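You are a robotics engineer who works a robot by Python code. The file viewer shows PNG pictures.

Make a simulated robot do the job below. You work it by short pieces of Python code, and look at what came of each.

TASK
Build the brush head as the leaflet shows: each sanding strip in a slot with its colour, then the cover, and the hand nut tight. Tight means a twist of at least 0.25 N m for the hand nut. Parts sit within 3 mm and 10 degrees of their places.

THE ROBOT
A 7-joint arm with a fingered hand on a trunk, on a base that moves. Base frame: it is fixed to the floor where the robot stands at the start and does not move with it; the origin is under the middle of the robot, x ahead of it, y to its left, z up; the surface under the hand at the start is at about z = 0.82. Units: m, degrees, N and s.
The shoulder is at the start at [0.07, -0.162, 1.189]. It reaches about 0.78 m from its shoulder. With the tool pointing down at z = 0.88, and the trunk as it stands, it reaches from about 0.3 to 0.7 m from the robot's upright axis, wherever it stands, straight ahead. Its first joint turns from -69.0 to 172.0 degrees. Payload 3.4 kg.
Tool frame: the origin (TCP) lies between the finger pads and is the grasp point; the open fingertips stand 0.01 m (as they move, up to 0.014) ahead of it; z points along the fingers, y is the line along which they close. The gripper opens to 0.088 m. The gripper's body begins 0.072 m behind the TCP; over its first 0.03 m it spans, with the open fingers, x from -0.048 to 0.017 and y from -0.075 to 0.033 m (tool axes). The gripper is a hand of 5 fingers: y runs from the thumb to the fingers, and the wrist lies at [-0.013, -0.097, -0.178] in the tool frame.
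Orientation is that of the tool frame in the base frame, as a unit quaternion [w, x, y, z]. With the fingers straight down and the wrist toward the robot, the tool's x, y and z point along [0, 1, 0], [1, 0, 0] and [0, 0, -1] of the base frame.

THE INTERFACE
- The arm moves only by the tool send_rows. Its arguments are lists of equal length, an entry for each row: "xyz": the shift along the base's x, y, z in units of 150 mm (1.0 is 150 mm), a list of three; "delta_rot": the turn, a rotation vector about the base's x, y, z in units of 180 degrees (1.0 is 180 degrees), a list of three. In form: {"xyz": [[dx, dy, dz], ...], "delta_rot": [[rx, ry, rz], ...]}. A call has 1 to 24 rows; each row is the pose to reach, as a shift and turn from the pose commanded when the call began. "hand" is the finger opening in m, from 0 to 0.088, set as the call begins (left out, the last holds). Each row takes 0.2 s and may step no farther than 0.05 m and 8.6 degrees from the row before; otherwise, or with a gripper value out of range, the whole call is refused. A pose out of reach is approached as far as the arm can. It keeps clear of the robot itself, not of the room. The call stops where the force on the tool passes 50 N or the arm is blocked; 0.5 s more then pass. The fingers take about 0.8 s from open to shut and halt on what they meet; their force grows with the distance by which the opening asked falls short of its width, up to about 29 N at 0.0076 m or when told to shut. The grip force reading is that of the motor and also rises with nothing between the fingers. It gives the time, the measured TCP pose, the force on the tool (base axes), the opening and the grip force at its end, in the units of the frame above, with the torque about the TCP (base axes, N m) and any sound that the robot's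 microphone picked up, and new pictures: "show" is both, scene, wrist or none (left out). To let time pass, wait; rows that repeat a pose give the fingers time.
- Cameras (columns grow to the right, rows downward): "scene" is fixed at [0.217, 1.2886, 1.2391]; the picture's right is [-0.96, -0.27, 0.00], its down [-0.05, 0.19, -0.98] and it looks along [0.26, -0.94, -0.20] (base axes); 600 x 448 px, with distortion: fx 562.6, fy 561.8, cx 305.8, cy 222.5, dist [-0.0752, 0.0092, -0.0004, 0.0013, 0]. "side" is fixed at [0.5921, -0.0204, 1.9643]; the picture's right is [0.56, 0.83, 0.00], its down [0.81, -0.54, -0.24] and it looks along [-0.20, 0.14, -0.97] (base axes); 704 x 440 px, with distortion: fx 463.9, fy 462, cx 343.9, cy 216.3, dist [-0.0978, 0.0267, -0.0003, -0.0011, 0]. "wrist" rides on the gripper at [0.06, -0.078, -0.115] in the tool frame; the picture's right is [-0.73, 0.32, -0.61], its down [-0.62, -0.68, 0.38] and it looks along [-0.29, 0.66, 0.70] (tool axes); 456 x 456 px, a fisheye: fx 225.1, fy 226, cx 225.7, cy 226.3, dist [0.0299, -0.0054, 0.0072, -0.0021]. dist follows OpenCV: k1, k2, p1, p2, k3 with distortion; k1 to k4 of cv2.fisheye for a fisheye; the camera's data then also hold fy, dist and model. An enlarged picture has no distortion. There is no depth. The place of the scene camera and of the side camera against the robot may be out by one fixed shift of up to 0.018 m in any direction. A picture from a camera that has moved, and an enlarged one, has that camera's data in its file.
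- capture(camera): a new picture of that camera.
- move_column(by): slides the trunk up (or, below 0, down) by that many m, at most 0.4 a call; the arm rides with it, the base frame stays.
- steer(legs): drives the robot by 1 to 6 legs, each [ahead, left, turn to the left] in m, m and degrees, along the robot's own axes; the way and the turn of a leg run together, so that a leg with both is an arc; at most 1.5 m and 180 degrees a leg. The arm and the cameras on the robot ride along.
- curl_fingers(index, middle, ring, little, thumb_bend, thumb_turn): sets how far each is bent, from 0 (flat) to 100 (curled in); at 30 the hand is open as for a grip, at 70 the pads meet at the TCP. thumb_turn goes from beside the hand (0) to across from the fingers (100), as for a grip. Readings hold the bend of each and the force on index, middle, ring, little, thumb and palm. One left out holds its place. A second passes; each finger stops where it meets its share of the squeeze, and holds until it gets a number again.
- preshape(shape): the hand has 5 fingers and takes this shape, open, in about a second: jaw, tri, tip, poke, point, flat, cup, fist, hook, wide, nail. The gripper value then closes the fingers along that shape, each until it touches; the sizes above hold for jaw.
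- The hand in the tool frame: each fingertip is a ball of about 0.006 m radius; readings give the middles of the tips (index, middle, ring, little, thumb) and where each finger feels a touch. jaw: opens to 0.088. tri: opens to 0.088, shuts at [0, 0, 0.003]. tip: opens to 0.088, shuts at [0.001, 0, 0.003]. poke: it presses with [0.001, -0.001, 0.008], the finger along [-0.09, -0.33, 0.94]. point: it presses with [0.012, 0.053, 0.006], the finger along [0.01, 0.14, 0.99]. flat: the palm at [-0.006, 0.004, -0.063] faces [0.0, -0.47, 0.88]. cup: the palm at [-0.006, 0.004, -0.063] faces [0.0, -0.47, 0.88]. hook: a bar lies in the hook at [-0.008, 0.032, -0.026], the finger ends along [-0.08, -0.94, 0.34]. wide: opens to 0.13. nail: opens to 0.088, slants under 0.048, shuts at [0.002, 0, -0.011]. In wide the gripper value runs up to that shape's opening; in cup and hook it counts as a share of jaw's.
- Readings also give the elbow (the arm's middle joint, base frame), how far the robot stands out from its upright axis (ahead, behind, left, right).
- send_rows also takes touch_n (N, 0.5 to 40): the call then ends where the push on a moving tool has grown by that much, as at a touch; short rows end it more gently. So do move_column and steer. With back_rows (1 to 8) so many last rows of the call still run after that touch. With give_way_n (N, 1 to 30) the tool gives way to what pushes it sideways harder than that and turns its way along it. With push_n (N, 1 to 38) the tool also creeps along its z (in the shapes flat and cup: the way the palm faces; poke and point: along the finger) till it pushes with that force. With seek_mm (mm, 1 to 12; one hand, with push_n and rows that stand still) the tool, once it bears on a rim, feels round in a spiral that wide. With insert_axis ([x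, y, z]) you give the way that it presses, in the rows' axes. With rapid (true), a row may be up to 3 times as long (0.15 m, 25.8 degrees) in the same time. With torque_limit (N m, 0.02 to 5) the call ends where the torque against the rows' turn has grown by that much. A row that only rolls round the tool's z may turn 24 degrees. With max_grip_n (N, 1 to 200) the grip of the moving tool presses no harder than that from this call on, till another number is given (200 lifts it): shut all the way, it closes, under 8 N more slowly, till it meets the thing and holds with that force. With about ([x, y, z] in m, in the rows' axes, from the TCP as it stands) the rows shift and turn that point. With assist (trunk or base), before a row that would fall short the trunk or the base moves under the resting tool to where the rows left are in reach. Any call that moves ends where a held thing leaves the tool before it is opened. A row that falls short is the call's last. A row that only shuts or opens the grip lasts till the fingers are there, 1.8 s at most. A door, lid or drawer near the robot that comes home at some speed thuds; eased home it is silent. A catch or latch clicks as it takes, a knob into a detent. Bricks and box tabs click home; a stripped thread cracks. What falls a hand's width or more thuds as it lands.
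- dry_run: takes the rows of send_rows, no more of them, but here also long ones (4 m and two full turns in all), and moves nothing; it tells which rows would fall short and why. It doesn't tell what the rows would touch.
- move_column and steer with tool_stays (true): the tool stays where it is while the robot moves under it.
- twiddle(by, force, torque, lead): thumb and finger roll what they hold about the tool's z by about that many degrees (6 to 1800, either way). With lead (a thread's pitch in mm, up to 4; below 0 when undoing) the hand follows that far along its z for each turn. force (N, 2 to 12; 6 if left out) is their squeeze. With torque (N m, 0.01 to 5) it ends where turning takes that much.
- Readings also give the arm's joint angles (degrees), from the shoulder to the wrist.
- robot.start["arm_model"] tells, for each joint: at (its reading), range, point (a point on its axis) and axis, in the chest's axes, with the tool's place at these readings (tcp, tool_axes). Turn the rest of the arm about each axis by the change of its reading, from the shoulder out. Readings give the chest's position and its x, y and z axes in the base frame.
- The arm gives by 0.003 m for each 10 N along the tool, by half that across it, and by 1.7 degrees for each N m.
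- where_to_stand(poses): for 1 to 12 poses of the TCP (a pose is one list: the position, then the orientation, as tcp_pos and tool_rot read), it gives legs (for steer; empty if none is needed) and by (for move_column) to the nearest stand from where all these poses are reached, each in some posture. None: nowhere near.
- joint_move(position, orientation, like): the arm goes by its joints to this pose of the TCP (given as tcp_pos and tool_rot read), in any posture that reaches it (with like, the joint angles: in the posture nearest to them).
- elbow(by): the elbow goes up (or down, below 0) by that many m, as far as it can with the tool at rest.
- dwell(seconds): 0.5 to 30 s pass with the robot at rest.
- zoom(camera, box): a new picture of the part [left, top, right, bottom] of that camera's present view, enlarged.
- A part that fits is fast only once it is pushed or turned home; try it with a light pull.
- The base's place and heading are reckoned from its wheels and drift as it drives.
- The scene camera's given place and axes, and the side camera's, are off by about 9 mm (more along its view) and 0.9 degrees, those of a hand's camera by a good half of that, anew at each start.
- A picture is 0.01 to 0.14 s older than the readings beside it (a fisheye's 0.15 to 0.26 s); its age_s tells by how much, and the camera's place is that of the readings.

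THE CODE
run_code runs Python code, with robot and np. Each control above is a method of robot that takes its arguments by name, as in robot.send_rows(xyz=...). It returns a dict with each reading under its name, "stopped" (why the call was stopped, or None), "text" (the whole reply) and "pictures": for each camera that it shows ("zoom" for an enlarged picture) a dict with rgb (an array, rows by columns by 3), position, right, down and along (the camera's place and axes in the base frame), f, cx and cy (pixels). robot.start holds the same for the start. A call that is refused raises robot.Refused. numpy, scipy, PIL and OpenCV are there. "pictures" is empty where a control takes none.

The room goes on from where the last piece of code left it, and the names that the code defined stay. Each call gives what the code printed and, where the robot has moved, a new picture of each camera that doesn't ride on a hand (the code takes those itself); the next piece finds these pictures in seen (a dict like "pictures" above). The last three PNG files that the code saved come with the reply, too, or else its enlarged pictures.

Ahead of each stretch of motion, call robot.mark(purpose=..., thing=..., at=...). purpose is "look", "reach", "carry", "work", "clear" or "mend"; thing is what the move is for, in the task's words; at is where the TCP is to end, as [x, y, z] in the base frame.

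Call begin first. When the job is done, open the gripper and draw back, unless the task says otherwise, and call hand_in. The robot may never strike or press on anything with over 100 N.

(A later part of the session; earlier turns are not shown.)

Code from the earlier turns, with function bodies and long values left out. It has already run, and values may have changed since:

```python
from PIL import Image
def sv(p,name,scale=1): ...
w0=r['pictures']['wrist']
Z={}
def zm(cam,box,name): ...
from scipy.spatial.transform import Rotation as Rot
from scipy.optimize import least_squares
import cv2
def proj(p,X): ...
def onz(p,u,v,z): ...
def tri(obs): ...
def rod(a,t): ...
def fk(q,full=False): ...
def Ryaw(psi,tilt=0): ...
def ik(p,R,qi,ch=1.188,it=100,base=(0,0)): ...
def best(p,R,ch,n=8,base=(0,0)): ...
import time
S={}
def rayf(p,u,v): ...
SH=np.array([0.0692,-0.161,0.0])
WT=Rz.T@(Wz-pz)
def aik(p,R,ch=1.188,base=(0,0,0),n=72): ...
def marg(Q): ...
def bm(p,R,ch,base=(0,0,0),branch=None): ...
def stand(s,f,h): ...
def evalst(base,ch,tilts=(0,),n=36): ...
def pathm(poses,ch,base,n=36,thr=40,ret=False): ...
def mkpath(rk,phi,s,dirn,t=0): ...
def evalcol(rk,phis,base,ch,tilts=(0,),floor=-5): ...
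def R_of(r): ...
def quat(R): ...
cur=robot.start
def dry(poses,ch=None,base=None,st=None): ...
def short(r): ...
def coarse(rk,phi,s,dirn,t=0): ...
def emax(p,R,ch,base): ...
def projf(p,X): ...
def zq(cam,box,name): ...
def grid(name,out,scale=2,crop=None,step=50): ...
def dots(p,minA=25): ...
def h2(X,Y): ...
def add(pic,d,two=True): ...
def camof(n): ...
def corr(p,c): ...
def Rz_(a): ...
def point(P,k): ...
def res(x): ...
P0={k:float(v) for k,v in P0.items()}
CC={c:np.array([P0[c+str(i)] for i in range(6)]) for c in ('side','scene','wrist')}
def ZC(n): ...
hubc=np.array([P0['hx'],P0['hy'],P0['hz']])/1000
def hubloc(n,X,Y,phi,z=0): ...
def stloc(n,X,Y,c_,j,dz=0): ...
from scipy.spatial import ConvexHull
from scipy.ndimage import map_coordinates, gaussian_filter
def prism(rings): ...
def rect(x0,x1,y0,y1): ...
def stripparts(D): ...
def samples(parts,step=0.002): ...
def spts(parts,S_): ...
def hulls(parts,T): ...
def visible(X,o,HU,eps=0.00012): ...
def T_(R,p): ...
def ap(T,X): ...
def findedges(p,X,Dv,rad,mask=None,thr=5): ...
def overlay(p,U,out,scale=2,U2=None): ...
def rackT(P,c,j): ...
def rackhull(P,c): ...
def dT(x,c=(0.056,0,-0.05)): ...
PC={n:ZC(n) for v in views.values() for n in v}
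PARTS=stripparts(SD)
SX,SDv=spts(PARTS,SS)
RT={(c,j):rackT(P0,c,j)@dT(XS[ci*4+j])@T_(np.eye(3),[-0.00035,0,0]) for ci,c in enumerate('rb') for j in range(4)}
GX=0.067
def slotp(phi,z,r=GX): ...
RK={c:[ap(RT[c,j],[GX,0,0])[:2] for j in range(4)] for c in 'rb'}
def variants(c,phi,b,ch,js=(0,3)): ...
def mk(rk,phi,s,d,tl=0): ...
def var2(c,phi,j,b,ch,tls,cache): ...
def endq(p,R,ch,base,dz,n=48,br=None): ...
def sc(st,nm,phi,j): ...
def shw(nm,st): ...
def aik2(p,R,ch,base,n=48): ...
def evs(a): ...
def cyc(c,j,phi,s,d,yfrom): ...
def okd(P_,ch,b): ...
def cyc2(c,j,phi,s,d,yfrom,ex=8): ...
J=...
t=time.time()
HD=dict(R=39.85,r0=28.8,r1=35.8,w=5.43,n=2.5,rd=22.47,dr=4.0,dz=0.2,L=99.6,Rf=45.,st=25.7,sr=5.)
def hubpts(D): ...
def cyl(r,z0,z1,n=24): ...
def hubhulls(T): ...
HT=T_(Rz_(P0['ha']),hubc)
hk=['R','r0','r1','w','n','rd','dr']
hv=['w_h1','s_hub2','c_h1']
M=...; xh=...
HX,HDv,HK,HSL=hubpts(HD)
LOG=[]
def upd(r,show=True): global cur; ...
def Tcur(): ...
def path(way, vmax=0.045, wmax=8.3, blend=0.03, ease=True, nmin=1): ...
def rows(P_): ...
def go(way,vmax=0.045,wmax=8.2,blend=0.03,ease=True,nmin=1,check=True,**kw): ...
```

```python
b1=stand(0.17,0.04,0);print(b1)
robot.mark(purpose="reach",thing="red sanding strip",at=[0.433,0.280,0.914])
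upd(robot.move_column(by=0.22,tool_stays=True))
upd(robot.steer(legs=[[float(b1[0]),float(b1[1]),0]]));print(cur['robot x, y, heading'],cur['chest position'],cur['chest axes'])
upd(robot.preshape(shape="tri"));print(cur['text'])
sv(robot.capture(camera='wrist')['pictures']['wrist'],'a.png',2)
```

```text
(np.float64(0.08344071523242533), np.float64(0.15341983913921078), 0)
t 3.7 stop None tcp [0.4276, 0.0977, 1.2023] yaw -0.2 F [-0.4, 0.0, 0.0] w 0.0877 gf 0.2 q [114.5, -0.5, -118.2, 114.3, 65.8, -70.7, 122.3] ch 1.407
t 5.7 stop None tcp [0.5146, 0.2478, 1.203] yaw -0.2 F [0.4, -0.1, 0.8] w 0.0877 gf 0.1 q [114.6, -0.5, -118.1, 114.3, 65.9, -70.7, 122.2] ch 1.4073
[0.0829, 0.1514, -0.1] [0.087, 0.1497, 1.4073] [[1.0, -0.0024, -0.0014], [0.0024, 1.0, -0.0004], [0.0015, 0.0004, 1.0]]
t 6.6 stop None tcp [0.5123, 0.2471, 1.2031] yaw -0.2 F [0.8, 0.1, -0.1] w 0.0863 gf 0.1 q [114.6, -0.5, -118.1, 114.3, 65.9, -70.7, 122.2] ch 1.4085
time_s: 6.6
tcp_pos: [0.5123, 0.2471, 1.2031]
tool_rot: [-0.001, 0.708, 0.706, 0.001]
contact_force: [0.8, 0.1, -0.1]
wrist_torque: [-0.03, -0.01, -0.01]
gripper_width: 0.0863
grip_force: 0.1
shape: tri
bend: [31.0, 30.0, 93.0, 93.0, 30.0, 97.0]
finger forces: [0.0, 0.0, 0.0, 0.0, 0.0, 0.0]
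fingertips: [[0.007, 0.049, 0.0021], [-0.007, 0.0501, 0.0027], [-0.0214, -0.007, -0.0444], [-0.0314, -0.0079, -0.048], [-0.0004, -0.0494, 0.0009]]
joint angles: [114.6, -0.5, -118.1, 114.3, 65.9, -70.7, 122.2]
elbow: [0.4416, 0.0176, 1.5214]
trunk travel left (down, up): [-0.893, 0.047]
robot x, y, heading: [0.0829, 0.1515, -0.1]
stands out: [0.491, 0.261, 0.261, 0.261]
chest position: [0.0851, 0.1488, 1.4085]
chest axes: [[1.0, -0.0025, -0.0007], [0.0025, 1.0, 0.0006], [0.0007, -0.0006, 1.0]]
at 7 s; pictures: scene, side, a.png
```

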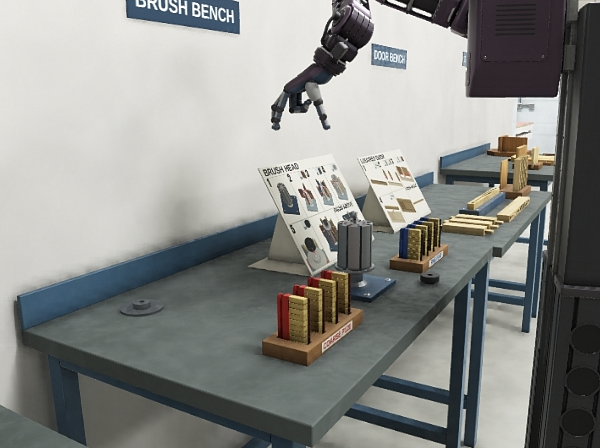

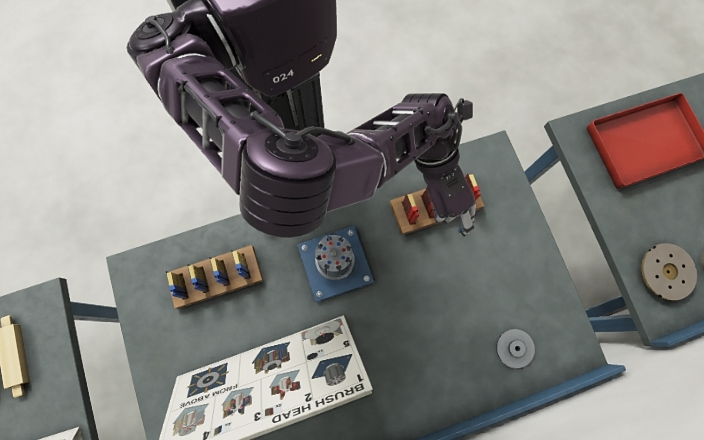

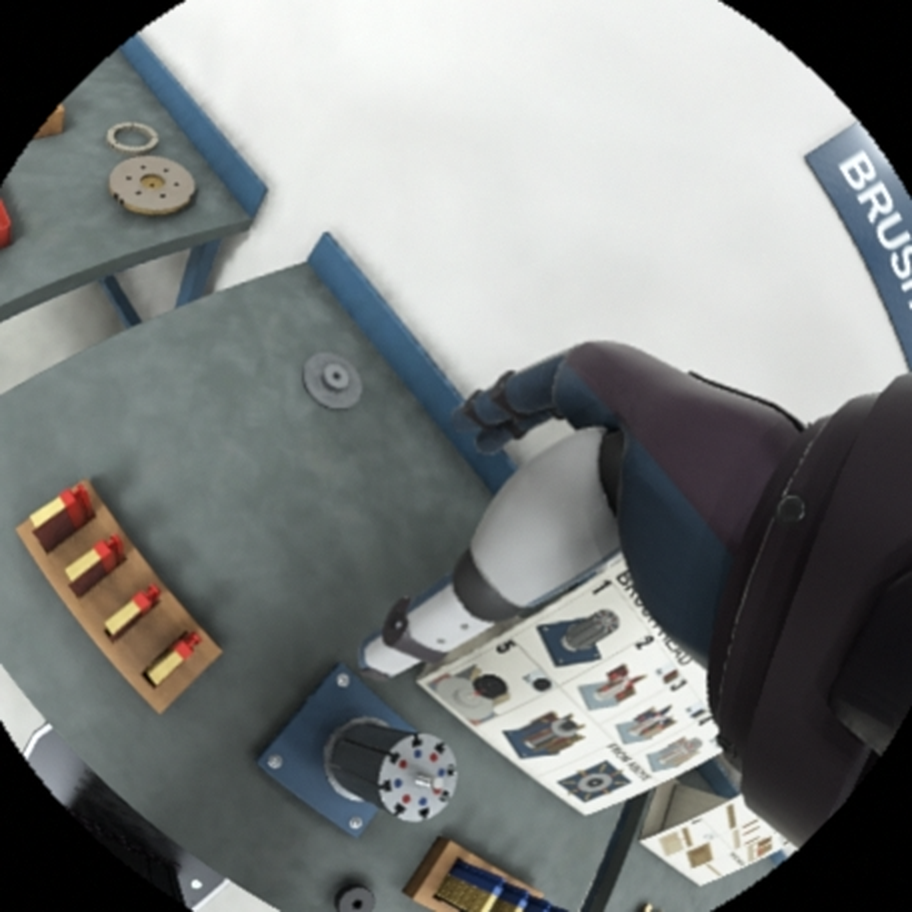

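```python
HT=HT@dT(xh,(0,0,0))
INRACK=set(RT);PLACED={}
def camT(p): return T_(Rot.from_matrix(np.stack([p['right'],p['down'],p['along']],1)).as_matrix(),p['position'])
def withT(p,T):
    q=dict(p);q['position']=T[:3,3].copy();q['right'],q['down'],q['along']=T[:3,0].copy(),T[:3,1].copy(),T[:3,2].copy();return q
def X6(x): return T_(Rot.from_rotvec(np.radians(x[3:6])).as_matrix(),np.array(x[:3])/1000)
def to6(T): return np.r_[T[:3,3]*1000,np.degrees(Rot.from_matrix(T[:3,:3]).as_rotvec())]
inv=np.linalg.inv
Tn0=camT(Z['w_h1']);Tw0=camT(ZC('w_h1'))
DEL=inv(Tn0)@Tw0;G=np.eye(4)   # world = G @ nominal @ DEL
HANDPOLY=np.array([(350,668),(382,600),(450,565),(470,505),(530,455),(478,460),(450,410),(508,365),(580,335),(700,365),(820,410),(912,360),(912,912),(800,860),(710,745),(685,645),(620,562),(512,626),(385,684)])/2
def handmask(p,poly=None):
    M_=np.ones((456,456),np.uint8);cv2.fillPoly(M_,[np.round(HANDPOLY if poly is None else poly).astype(np.int32)],0)
    yy,xx=np.mgrid[:456,:456];M_[(xx-226)**2+(yy-226)**2>245**2]=0
    h,w=p['rgb'].shape[:2];v,u=np.mgrid[:h,:w];x=(u-p['cx'])/p['f'];y=(v-p['cy'])/p['f'];r=np.hypot(x,y)+1e-9;th=np.arctan(r);k=w0['dist']
    td=th*(1+k[0]*th**2+k[1]*th**4+k[2]*th**6+k[3]*th**8);U=225.7+225.1*td*x/r;V=226.3+226*td*y/r
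    return M_[V.round().astype(int).clip(0,455),U.round().astype(int).clip(0,455)]>0
def zoomon(cam,Xw,Tc=None,pad=6,minsz=30):
    full=withT(w0,Tc) if cam=='wrist' else corr(S[cam],CC[cam]);h,w=full['rgb'].shape[:2]
    if ((Xw-full['position'])@full['along']).min()<0.02:return None
    U=projf(full,Xw);lo=U.min(0)-pad;hi=U.max(0)+pad;c=(lo+hi)/2;hs=np.maximum((hi-lo)/2,minsz/2);lo=np.maximum(c-hs,0);hi=np.minimum(c+hs,[w,h])
    if (hi-lo).min()<12:return None
    try: return robot.zoom(camera=cam,box=[int(lo[0]),int(lo[1]),int(hi[0]),int(hi[1])])['pictures']['zoom']
    except robot.Refused as e: print(e);return None
def rackpts(c):
    X=[];Dv=[];w,l,z=P0['rw'],P0['rl'],P0['zt']+P0['rh']
    for s in(-1,1):
        for t in np.linspace(-.95,.95,30):X.append([s*w,t*l,z]);Dv.append([0,1,0])
        for t in np.linspace(-.9,.9,14):X.append([t*w,s*l,z]);Dv.append([1,0,0])
    R=Rz_(P0[c+'a']);return (np.array(X)@R.T+[P0[c+'x'],P0[c+'y'],0])/1000,np.array(Dv)@R.T
def worldhulls():
    HU=hubhulls(HT)+[rackhull(P0,c) for c in 'rb']
    for k in INRACK:HU+=hulls(PARTS,RT[k])
    for T in PLACED.values():HU+=hulls(PARTS,T)
    return HU
def worldpts(what):
    if what=='hub':
        k=~(np.isin(HSL,list(PLACED))&((HK==0)|(HK==2)));return ap(HT,HX[k]),HDv[k]@HT[:3,:3].T
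    L=[(ap(RT[k],SX),SDv@RT[k][:3,:3].T) for k in INRACK if k[0]==what]+[rackpts(what)]
    return np.vstack([l[0] for l in L]),np.vstack([l[1] for l in L])
def shrink(p,k):
    if k<=1:return p
    q={a:b for a,b in p.items() if a[0]!='_'};im=np.asarray(p['rgb']);h,w=im.shape[0]//k*k,im.shape[1]//k*k
    q['rgb']=cv2.resize(im[:h,:w],(w//k,h//k),interpolation=cv2.INTER_AREA);q['f']=p['f']/k;q['cx']=(p['cx']+.5)/k-.5;q['cy']=(p['cy']+.5)/k-.5;return q
def prep(p):
    if '_g' not in p: p['_g']=np.stack([gaussian_filter(np.sqrt(np.asarray(p['rgb'])[...,c].astype(float)*255),0.8) for c in range(3)])
    return p
def fitcam(items,Tc,sched=((4,5),(4,3),(2,3),(1,3),(1,2)),extraH=[],poly=None,prior=(8,1.0)):
    x=np.zeros(6);HU=worldhulls()+extraH;pts=[worldpts(w) for p,w in items];vis=[visible(X,Tc[:3,3],HU) for X,_ in pts]
    for k,rad in sched:
        M=[]
        for (p,w),(X,Dv),v in zip(items,pts,vis):
            if not v.any():continue
            q=withT(prep(shrink(p,k)),Tc@X6(x));u,nn,ok=findedges(q,X[v],Dv[v],rad,handmask(q,poly));M.append((q,X[v][ok],u[ok],nn[ok]))
        f=lambda x:np.concatenate([((proj(withT(q,Tc@X6(x)),X)-u)*nn).sum(1) for q,X,u,nn in M]+[x/np.repeat(prior,3)])
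        so=least_squares(f,x,loss='cauchy',f_scale=0.5 if rad<=3 else 1.5);x=so.x
    return Tc@X6(x),M,so
def sheet(ims,out,H_=600):
    ims=[cv2.resize(i,(int(i.shape[1]*H_/i.shape[0]),H_),interpolation=cv2.INTER_AREA) for i in ims];Image.fromarray(np.hstack(ims)).save(out)
STOPS=[dict(stand=0,Tn=Tn0,Tw=Tw0)];STAND=1
def locate(what=('hub','r'),sched=((4,5),(4,3),(2,3),(1,3),(1,2)),out='a.png',poly=None,extraH=[]):
    Tn=camT(robot.capture(camera='wrist')['pictures']['wrist']);Tc=G@Tn@DEL;items=[]
    for w in what:
        X=ap(HT,cyl(42,-45,0)) if w=='hub' else worldpts(w)[0]
        p=zoomon('wrist',X,Tc)
        if p is not None:items.append((p,w))
    Tn=camT(items[0][0]);Tw,M,so=fitcam(items,Tc,sched,extraH,poly)
    print('n',[len(m[1]) for m in M],'med',np.median(abs(so.fun)).round(2),'cam change',to6(inv(Tc)@Tw).round(2))
    sheet([overlay(m[0],proj(withT(m[0],Tw),m[1]),None) for m in M],out)
    s=dict(stand=STAND,Tn=Tn,Tw=Tw,M=[({k:v for k,v in m[0].items() if k in('f','cx','cy')},)+m[1:] for m in M],Tt=Tcur());return s
s1=locate(('hub','r'),sched=((6,6),(4,5),(4,3),(2,3),(1,3),(1,2)))
```

```text
n [424, 1282] med 0.26 cam change [-0.96  1.37 -0.64  0.03  0.05  0.08]
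at 7 s; pictures: a.png
```

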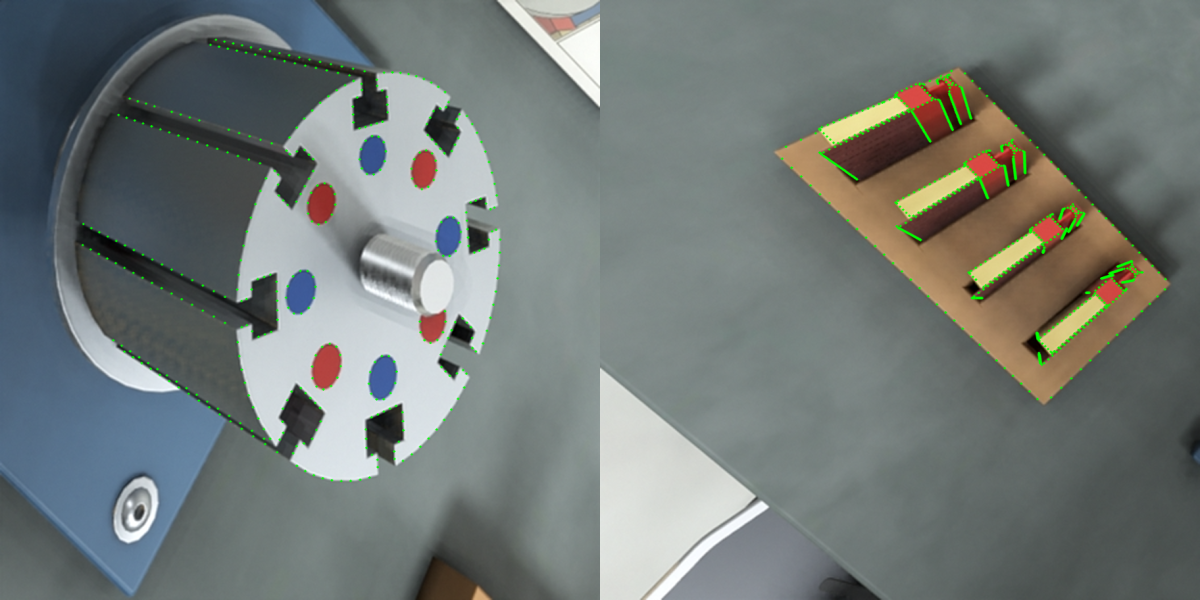

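```python
def setG(s):
    global G
    T=s['Tw']@inv(s['Tn']@DEL);a=np.degrees(np.arctan2(T[1,0]-T[0,1],T[0,0]+T[1,1]));R=Rz_(a)
    c=(s['Tn']@DEL)[:3,3];G=T_(R,s['Tw'][:3,3]-R@c)
setG(s1);STOPS.append(s1);print(to6(G))
GZ=-0.008
def graspT(grip,gx=GX,gz=GZ):  # tool in strip frame
    return T_(Ryaw(-90 if grip=='A' else 90),[gx,0,gz])
def W2B(T): T=inv(G)@T;return T[:3,3],T[:3,:3]
def upz(T,dz): T=T.copy();T[2,3]+=dz;return T
def level(T):
    a=np.degrees(np.arctan2(T[1,0]-T[0,1],T[0,0]+T[1,1]));c=ap(T,[GX,0,0]);R=Rz_(a);return T_(R,c-R@[GX,0,0])
Tg=level(RT['r',1])@graspT('A');print(W2B(Tg))
robot.mark(purpose="reach",thing="red sanding strip",at=W2B(Tg)[0].tolist())
go([W2B(upz(Tg,0.10)),W2B(upz(Tg,0.045))],hand=0.034);print(cur['fingertips'])
sv(robot.capture(camera='wrist')['pictures']['wrist'],'b.png',2)
```

```text
[-1.9616  0.4477 -0.6513  0.      0.     -0.0544]
(array([0.4476, 0.3305, 0.9148]), array([[-0.966 ,  0.2586,  0.    ],
       [ 0.2586,  0.966 ,  0.    ],
       [ 0.    ,  0.    , -1.    ]]))
t 10.1 stop None tcp [0.4492, 0.3311, 0.9597] yaw 74.6 F [-0.2, 0.4, -0.1] w 0.0331 gf 0.1 q [67.5, 0.0, -120.3, 84.5, 38.3, -27.8, 43.9] ch 1.4085
{"joints allow a turn about the tool's z of": [60.0, -20.0]}
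[[0.0066, 0.0229, 0.0035], [-0.0065, 0.0233, 0.0026], [-0.0214, -0.0062, -0.0461], [-0.0303, -0.0069, -0.0522], [0.0004, -0.0231, 0.003]]
at 10 s; pictures: scene, side, b.png
```

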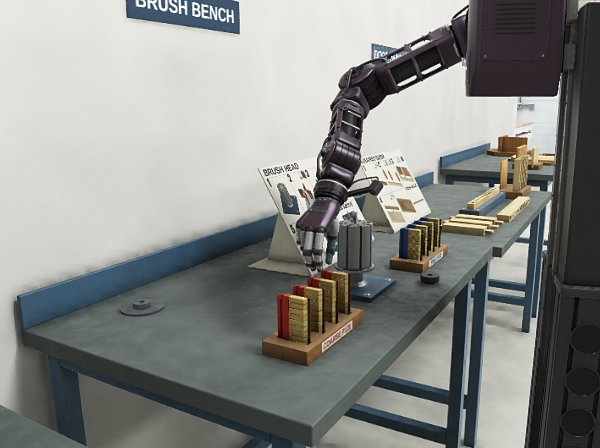

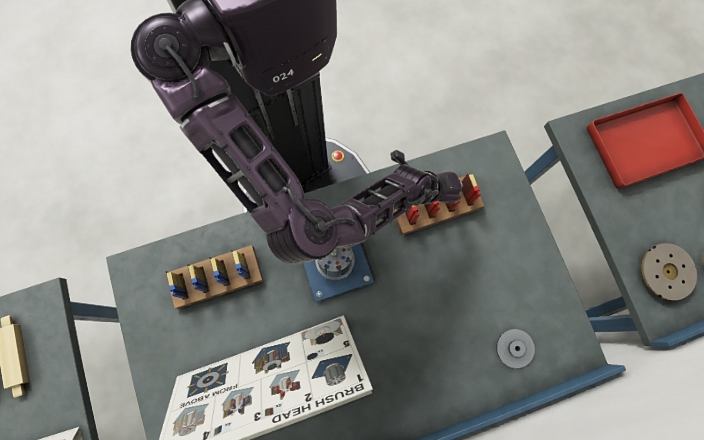

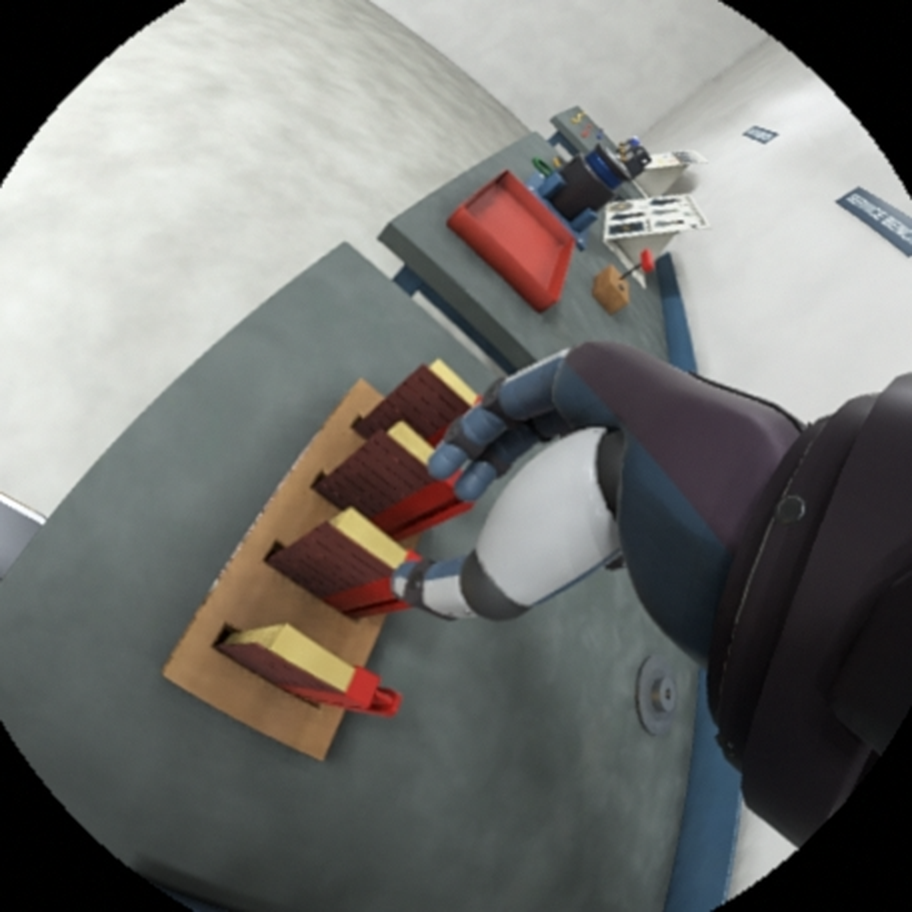

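```python
POLY_HALF=np.array([(385,585),(398,556),(465,550),(480,505),(455,500),(422,465),(445,420),(500,372),(580,335),(700,365),(820,410),(912,360),(912,912),(800,860),(710,745),(685,645),(620,575),(512,626),(440,622)])/2
s2=locate(('r',),sched=((8,6),(4,5),(4,3),(2,3),(1,3),(1,2)),poly=POLY_HALF)
def handeye(ST_,verbose=True):
    global G,DEL
    ks=sorted({s['stand'] for s in ST_})
    def Gk(x,k):i=ks.index(k);return X6([x[8+3*i],x[9+3*i],x[6],0,0,x[10+3*i]])
    def f(x):
        r=[]
        for s in ST_:
            Tw=s['Tw'].copy();Tw[:3,3]=hubc+(Tw[:3,3]-hubc)*(1+x[7]/1000)
            Tp=Gk(x,s['stand'])@s['Tn']@X6(x[:6]);c=T_(np.eye(3),[-0.05,0.07,0.17])
            r+=list(to6(inv(Tw@c)@Tp@c)/np.repeat([0.4,0.12],3))
        r+=list(x[:6]/np.repeat([3,0.35],3))+[x[7]/4]
        if 0 in ks:r+=list(x[8:11]/[4,4,0.5])
        return np.array(r)
    so=least_squares(f,np.zeros(8+3*len(ks)));x=so.x;sd=np.sqrt(np.diag(inv(so.jac.T@so.jac)))
    if verbose:print('del',x[:6].round(2),'sd',sd[:6].round(2),'z,scale',x[6:8].round(2),'G',x[8:].round(2));print((so.fun[:6*len(ST_)].reshape(-1,6)*np.repeat([0.4,0.12],3)).round(2))
    DEL=X6(x[:6]);G=Gk(x,STAND);return x
print(to6(DEL));STOPS.append(s2);handeye(STOPS);setG(s2)
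def tipview(out='b.png',cams=('scene',)):
    Tt=G@Tcur();X=ap(Tt,np.array(cur['fingertips'])[[0,1,4]]);ims=[]
    for cam in cams:
        p=corr(zoomon(cam,X,pad=12),CC[cam]);im=overlay(p,proj(p,X),None)
        for x in X:
            u=proj(p,x)*2+.5;cv2.circle(im,(int(u[0]),int(u[1])),int(2*0.006*p['f']/((x-p['position'])@p['along'])),(0,255,0),1,cv2.LINE_AA)
        ims.append(im)
    sheet(ims,out,700)
tipview(cams=('scene',))
p=zoomon('wrist',ap(G@Tcur(),np.array(cur['fingertips'])[[0,1,4]]),G@s2['Tn']@DEL,pad=20);p=withT(p,G@s2['Tn']@DEL);X=ap(G@Tcur(),np.array(cur['fingertips'])[[0,1,4]]);im=overlay(p,proj(p,X),None)
for x in X:
    u=proj(p,x)*2+.5;cv2.circle(im,(int(u[0]),int(u[1])),int(2*0.006*p['f']/((x-p['position'])@p['along'])),(0,255,0),1,cv2.LINE_AA)
Image.fromarray(im).save('c.png')
```

```text
n [1064] med 0.36 cam change [ 3.4   4.6  -0.32  0.13  0.15  0.16]
[ 0.437   0.5586 -0.2505 -0.5313  0.1637 -0.1797]
del [-0.23  4.4  -2.63 -0.38  0.16 -0.2 ] sd [1.87 1.26 2.13 0.17 0.12 0.19] z,scale [0.34 1.31] G [ 3.64  1.8  -0.1   1.66  3.13 -0.21]
[[-0.18  0.15  0.19  0.1   0.04  0.05]
 [ 0.27 -0.15 -0.15 -0.01  0.03  0.04]
 [-0.09 -0.07  0.01 -0.07 -0.09 -0.07]]
at 10 s; pictures: a.png, b.png, c.png
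```

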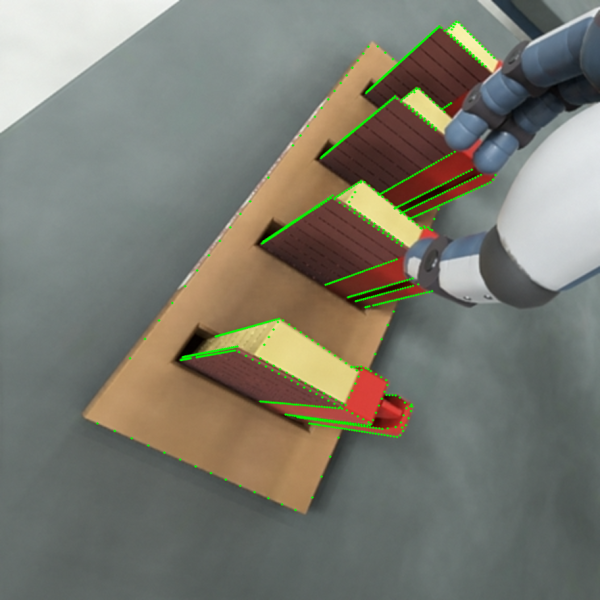

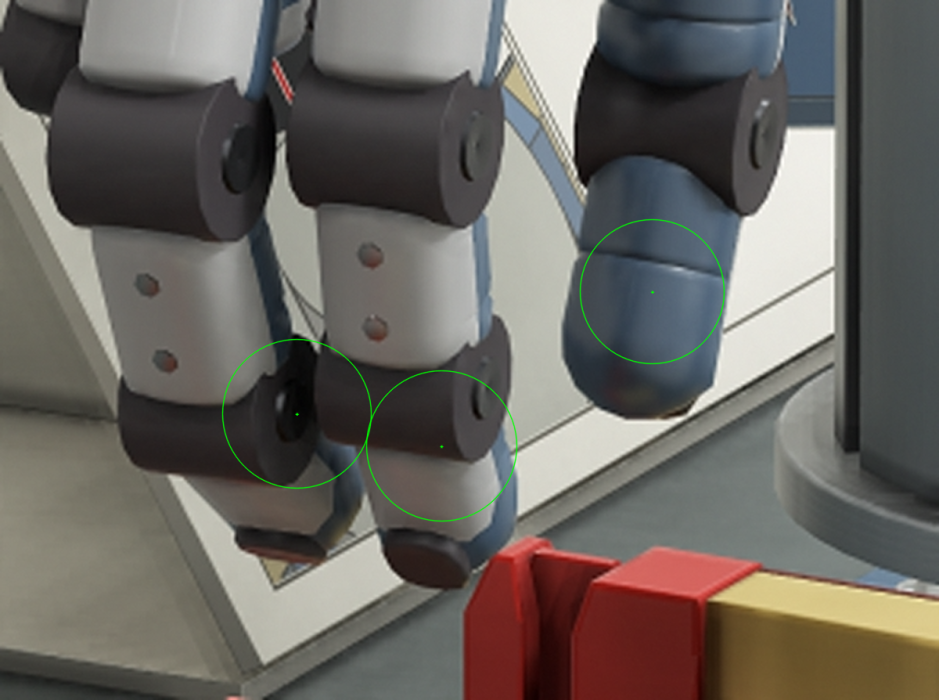

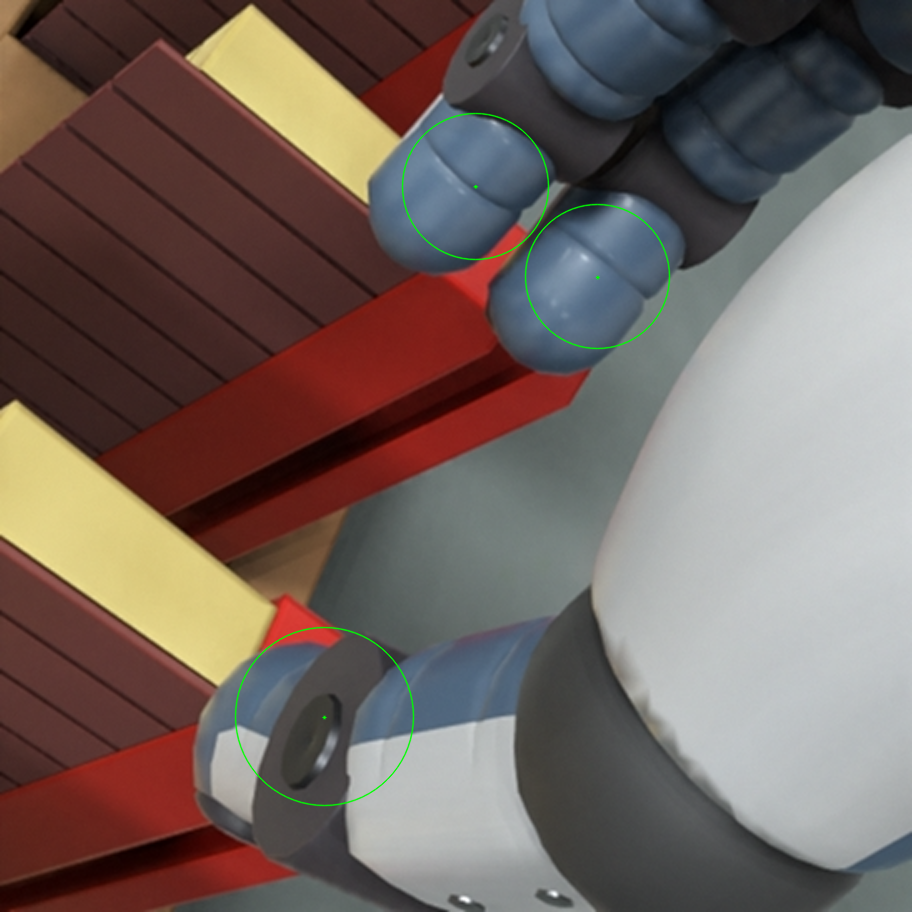

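```python
Tg=level(RT['r',1])@graspT('A');print(W2B(Tg)[0])
go([W2B(Tg)],vmax=0.02)
upd(robot.send_rows(xyz=[[0,0,0]],delta_rot=[[0,0,0]],hand=0.0,max_grip_n=16));print(cur['text'])
sv(robot.capture(camera='wrist')['pictures']['wrist'],'a.png',2)
p=zoomon('scene',ap(RT['r',1],cyl(60,-80,30)+[0.06,0,0]));sv(p,'b.png',1.5)
```

```text
[0.4429 0.3297 0.914 ]
t 11.5 stop None tcp [0.4417, 0.3303, 0.9133] yaw 75.6 F [-0.2, 0.2, 0.4] w 0.0331 gf 0.0 q [60.8, -1.4, -120.8, 76.6, 36.1, -24.4, 40.0] ch 1.4064
{"joints allow a turn about the tool's z of": [70.0, -10.0]}
t 13.1 stop None tcp [0.4422, 0.3301, 0.9134] yaw 75.6 F [0.3, -0.2, 0.5] w 0.007 gf 16.2 q [60.8, -1.4, -120.8, 76.6, 36.1, -24.5, 40.0] ch 1.4065
{'mean force': [0.11, -0.04, 0.14], 'touch': [[0.0077, 0.005, 0.0045], [-0.0061, 0.0054, 0.0033], None, None, [0.0, -0.0074, 0.0026]], "joints allow a turn about the tool's z of": [70.0, -10.0]}
time_s: 13.1
tcp_pos: [0.4422, 0.3301, 0.9134]
tool_rot: [0.004, 0.125, 0.992, 0.001]
contact_force: [0.3, -0.2, 0.5]
mean force: [0.11, -0.04, 0.14]
wrist_torque: [0.0, 0.01, 0.03]
gripper_width: 0.007
grip_force: 16.2
shape: tri
bend: [67.0, 67.0, 95.0, 96.0, 66.0, 100.0]
finger forces: [2.0, 2.7, 0.0, 0.0, 4.7, 0.0]
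fingertips: [[0.0075, 0.0092, 0.003], [-0.0067, 0.0088, 0.0032], [-0.0217, -0.0064, -0.0466], [-0.0303, -0.0069, -0.0522], [0.0006, -0.0123, 0.0029]]
touch: [[0.0077, 0.005, 0.0045], [-0.0061, 0.0054, 0.0033], -, -, [0.0, -0.0074, 0.0026]]
joint angles: [60.8, -1.4, -120.8, 76.6, 36.1, -24.5, 40.0]
elbow: [0.4166, 0.019, 1.2417]
joints allow a turn about the tool's z of: [70.0, -10.0]
trunk travel left (down, up): [-0.893, 0.047]
robot x, y, heading: [0.0829, 0.1515, -0.1]
stands out: [0.412, 0.261, 0.261, 0.261]
chest position: [0.0867, 0.1488, 1.4065]
chest axes: [[1.0, -0.0024, -0.0008], [0.0024, 1.0, 0.0005], [0.0008, -0.0005, 1.0]]
at 13 s; pictures: scene, side, a.png, b.png
```

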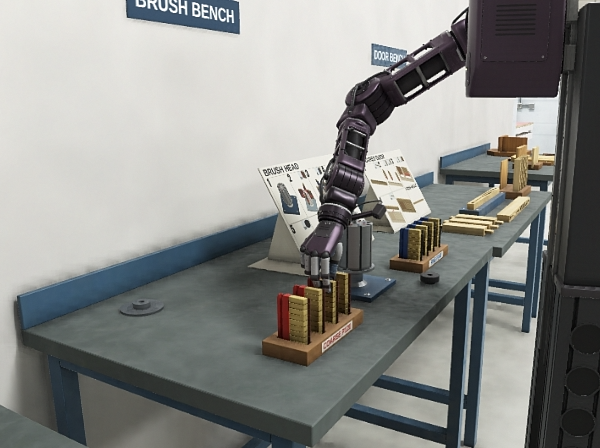

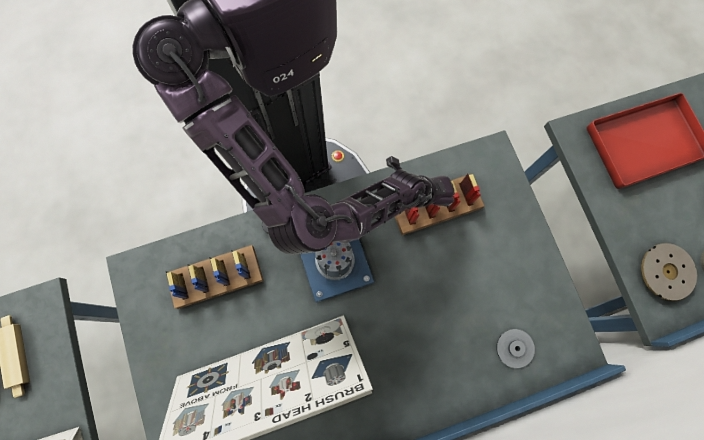

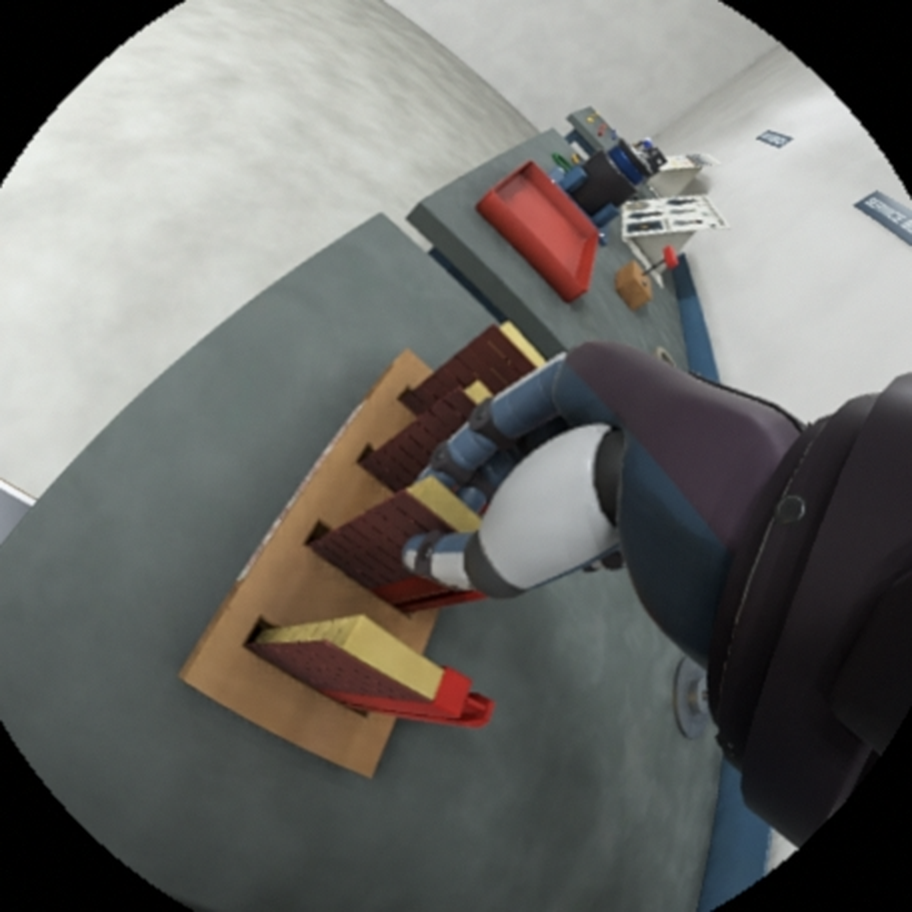

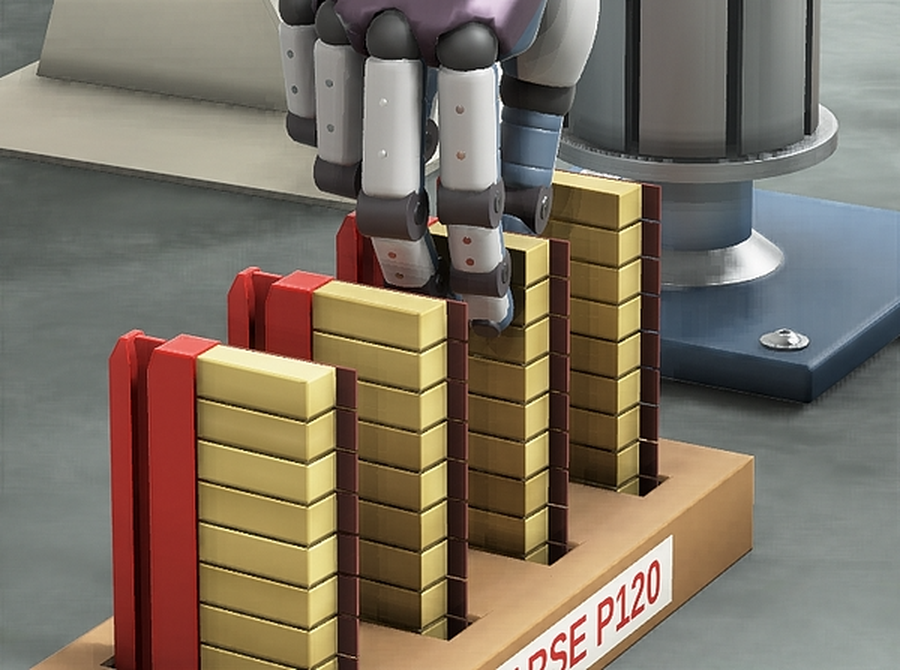

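```python
POLY_SHUT=np.array([(397,560),(408,530),(468,528),(478,515),(440,478),(415,478),(440,435),(500,378),(580,335),(700,365),(820,410),(912,360),(912,912),(800,860),(710,745),(685,645),(620,578),(570,578),(512,604),(440,592)])/2
def box(x0,x1,y0,y1,z0,z1):return np.array([[x,y,z] for x in(x0,x1) for y in(y0,y1) for z in(z0,z1)],float)
def ball(c,r):
    return np.array(c)+r*1.1*np.array([[x,y,z] for x in(-1,0,1) for y in(-1,0,1) for z in(-1,0,1) if(x or y or z)])/np.sqrt([abs(x)+abs(y)+abs(z) for x in(-1,0,1) for y in(-1,0,1) for z in(-1,0,1) if(x or y or z)])[:,None]
def robothulls(Tt):
    V=[np.vstack([box(-.015,.015,.005,.019,0,.014),box(-.022,.018,.01,.04,-.035,-.02)]),np.vstack([box(-.009,.009,-.02,-.007,0,.014),box(-.014,.014,-.045,-.015,-.05,-.03)]),
       np.vstack([box(-.05,.02,-.03,.04,-.07,-.022),box(-.05,.025,-.075,.0,-.12,-.08)]),np.vstack([ball([-.013,-.045,-.11],.04),ball(WT,.05)]),ball([.06,-.085,-.122],.028)]
    HU=[ConvexHull(ap(Tt,v)).equations for v in V];el=ap(G,cur['elbow']);sh=ap(G,np.array(cur['chest position'])+np.array(cur['chest axes']).T@SH)
    HU+=[ConvexHull(np.vstack([ball(ap(Tt,WT),.05),ball(el,.07)])).equations,ConvexHull(np.vstack([ball(sh,.07),ball(el,.07)])).equations]
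    return HU
def fitstrip(T0,Tw,cams=('wrist','scene','side'),sched=((6,6),(4,4),(2,4),(1,3),(1,2)),out='b.png',poly=POLY_SHUT,held=True,prior=(4,3)):
    Tt=Tw@inv(DEL)@inv(TCAM);HU=worldhulls();RH=robothulls(Tt);pics=[]
    for cam in cams:
        Xw=ap(T0,SX)
        o=Tw[:3,3] if cam=='wrist' else corr(S[cam],CC[cam])['position']
        v=visible(Xw,o,HU+hulls(PARTS,T0)+([] if cam=='wrist' else RH))
        if v.sum()<25:continue
        p=zoomon(cam,Xw[v],Tw,pad=10 if cam=='wrist' else 4)
        if p is not None:pics.append((cam,withT(p,Tw) if cam=='wrist' else corr(p,CC[cam])))
    x=np.zeros(6);c0=(0.067,0,-0.012)
    for k,rad in sched:
        T=T0@dT(x,c0);Xw=ap(T,SX);M=[];HS=HU+hulls(PARTS,T)
        for cam,p in pics:
            q=prep(shrink(p,k));u,nn,ok=findedges(q,Xw,SDv@T[:3,:3].T,rad,handmask(q,poly) if cam=='wrist' else None)
            ok&=visible(Xw,q['position'],HS+([] if cam=='wrist' else RH))
            if ok.any():M.append((cam,q,SX[ok],u[ok],nn[ok]))
        f=lambda x:np.concatenate([((proj(q,ap(T0@dT(x,c0),X))-u)*nn).sum(1)*(1 if cam=='wrist' else 0.6) for cam,q,X,u,nn in M]+[x/np.repeat(prior,3)])
        so=least_squares(f,x,loss='cauchy',f_scale=0.5 if rad<=3 else 1.5);x=so.x
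    T=T0@dT(x,c0)
    print('strip',[(cam,len(X),float(np.median(abs(((proj(q,ap(T,X))-u)*nn).sum(1))).round(2))) for cam,q,X,u,nn in M],'change',x.round(2))
    if out:sheet([overlay(q,proj(q,ap(T,X)),None) for cam,q,X,u,nn in M],out,640)
    return T,M
TCAM=inv(T_(R_of(robot.start),robot.start['tcp_pos']))@Tn0;print(TCAM)
INRACK.discard(('r',1))
s3=locate(('r',),poly=POLY_SHUT,extraH=hulls(PARTS,RT['r',1]));STOPS.append(s3);handeye(STOPS);setG(s3)
Ts,M=fitstrip(RT['r',1],s3['Tw'])
def toolW(s):return s['Tw']@inv(DEL)@inv(TCAM)
INH=inv(toolW(s3))@Ts;print('in hand vs nominal',to6(graspT('A')@INH),ap(INH,[GX,0,GZ])*1000)
```

```text
[[-0.7269 -0.6225 -0.2902  0.0605]
 [ 0.3211 -0.6815  0.6576 -0.0779]
 [-0.6071  0.3848  0.6952 -0.1135]
 [ 0.      0.      0.      1.    ]]
n [605] med 0.41 cam change [0.74 0.51 1.04 0.11 0.07 0.07]
del [-0.09  5.05 -2.54 -0.36  0.18 -0.18] sd [1.85 1.23 2.12 0.17 0.12 0.19] z,scale [0.24 0.43] G [ 3.99  2.13 -0.08  1.9   3.46 -0.21]
[[-0.18  0.15  0.19  0.12  0.05  0.06]
 [ 0.26 -0.16 -0.14  0.01  0.05  0.07]
 [ 0.3   0.18  0.53 -0.05 -0.07 -0.05]
 [-0.38 -0.26 -0.53 -0.07 -0.07 -0.08]]
strip [('wrist', 192, 0.42), ('scene', 168, 0.23), ('side', 33, 1.18)] change [ 0.07  0.45 -0.22 -0.02  0.01  0.65]
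in hand vs nominal [-0.329   0.7531 -2.1996 -0.1353 -0.4524  0.1364] [-0.2681 -0.8943  1.6705]
at 13 s; pictures: a.png
```

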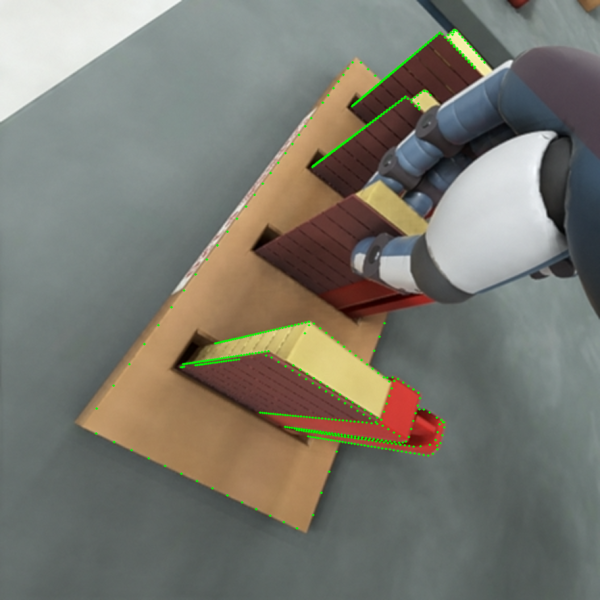

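```python
def slotT(k,dz=0): return upz(HT@T_(Rz_(45*k),[0,0,0]),dz)
Tt=toolW(s3);Th=slotT(4,0.115)@inv(INH)
robot.mark(purpose="carry",thing="red sanding strip",at=W2B(slotT(4)@inv(INH))[0].tolist())
mid=upz(Tt,0.15)
go([W2B(upz(Tt,0.012)),W2B(mid),W2B(upz(Th,0.012)),W2B(Th)],vmax=0.035,max_grip_n=30);print(cur['finger forces'],cur['fingertips'],cur.get('touch'))
sv(robot.capture(camera='wrist')['pictures']['wrist'],'c.png',2)
Tp=G@Tcur()@INH
s4=locate(('hub',),poly=POLY_SHUT,extraH=hulls(PARTS,Tp))
Ts,M=fitstrip(toolW(s4)@INH,s4['Tw'])
```

```text
t 16.4 stop None tcp [0.3763, 0.0731, 1.083] yaw 75.2 F [0.3, 0.7, -1.6] w 0.0028 gf 28.8 q [87.0, 55.6, -127.7, 140.0, 36.9, -33.0, 29.8] ch 1.4075
{'touch': [[0.0032, -0.0019, -0.0016], [-0.0068, 0.0092, 0.004], None, None, [-0.0116, -0.0029, -0.0004]], "joints allow a turn about the tool's z of": [10.0, -20.0]}
[4.5, 18.3, 0.0, 0.0, 22.6, 0.1] [[0.006, 0.0006, 0.0008], [-0.0048, 0.0106, 0.0047], [-0.0215, -0.0026, -0.0554], [-0.0314, -0.0058, -0.06], [-0.0136, -0.0047, -0.0005]] [[0.0032, -0.0019, -0.0016], [-0.0068, 0.0092, 0.004], None, None, [-0.0116, -0.0029, -0.0004]]
n [292] med 0.14 cam change [-0.11  1.65  0.68  0.06  0.02 -0.13]
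strip [('wrist', 75, 0.98), ('scene', 114, 0.87), ('side', 18, 1.72)] change [-3.7   4.25  3.1  -1.6  -3.33  3.98]
at 16 s; pictures: scene, side, c.png, a.png
```

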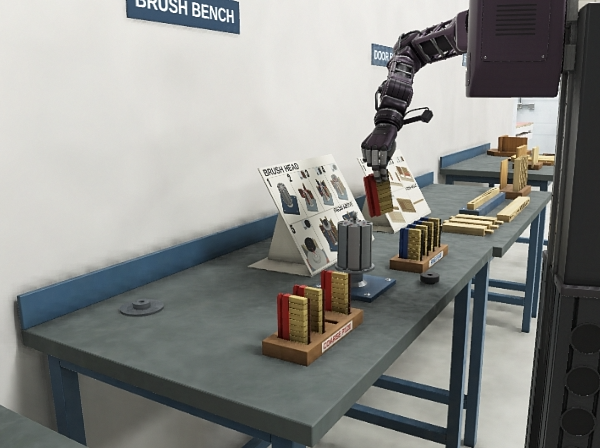

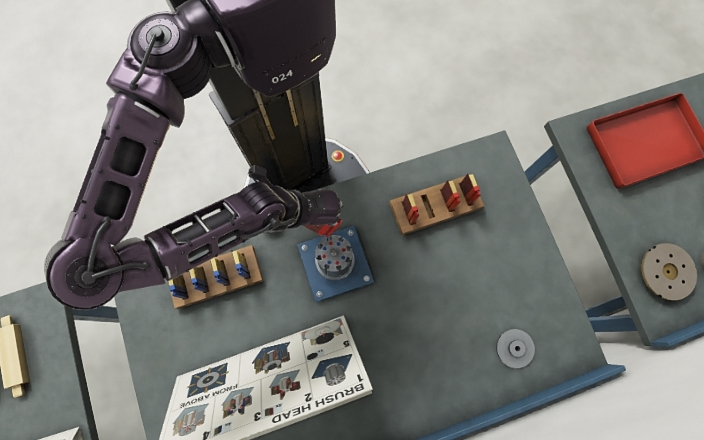

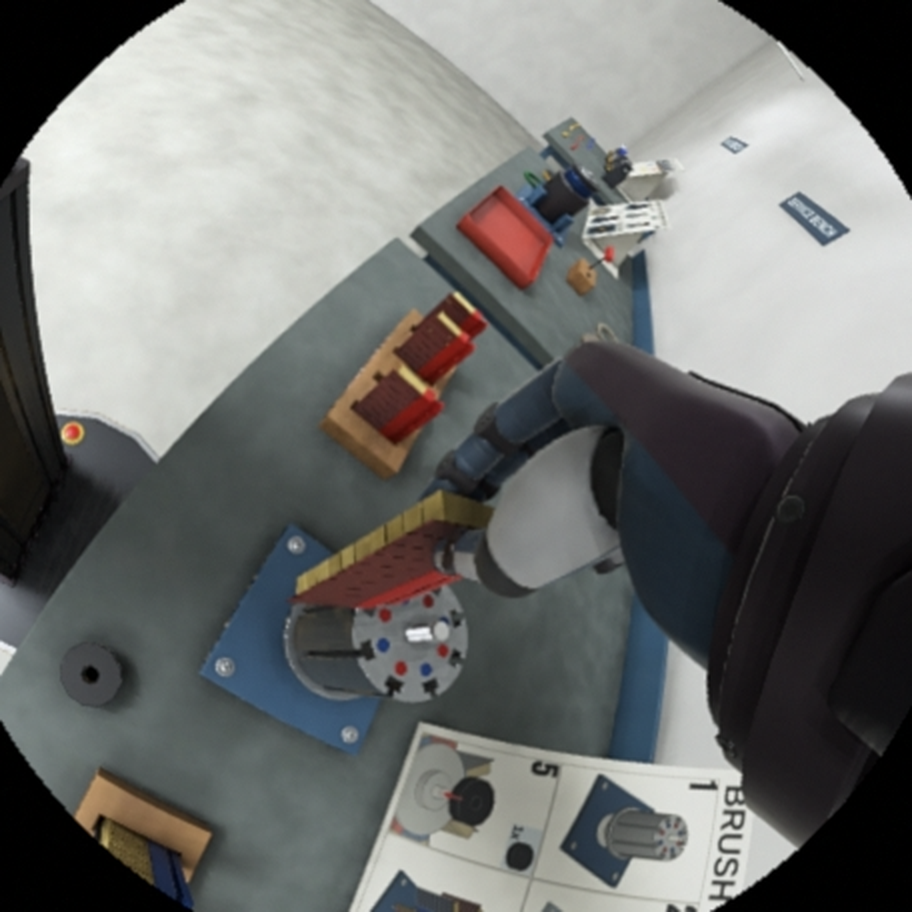

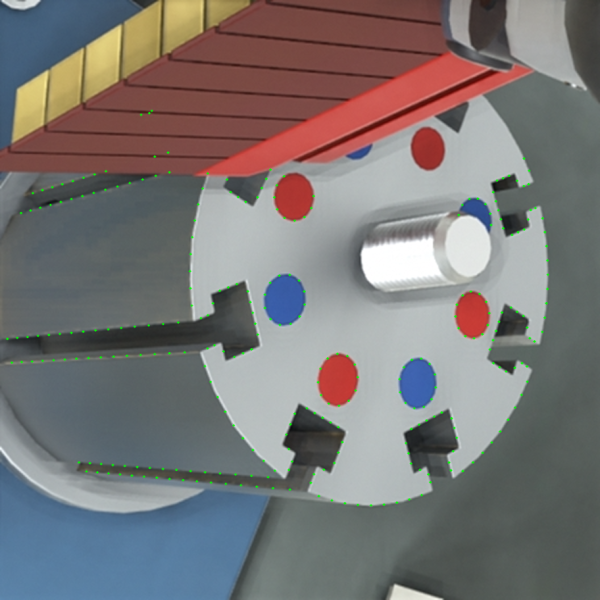

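```python
Xw=ap(toolW(s4)@INH,SX)
pc=corr(zoomon('scene',Xw,pad=10),CC['scene']);ps=corr(zoomon('side',Xw,pad=12),CC['side']);pw=withT(robot.zoom(camera='wrist',box=[135,215,275,325])['pictures']['zoom'],s4['Tw'])
grid(pc,'a.png');grid(ps,'b.png');grid(pw,'c.png')
```

```text
at 16 s; pictures: a.png, b.png, c.png
```

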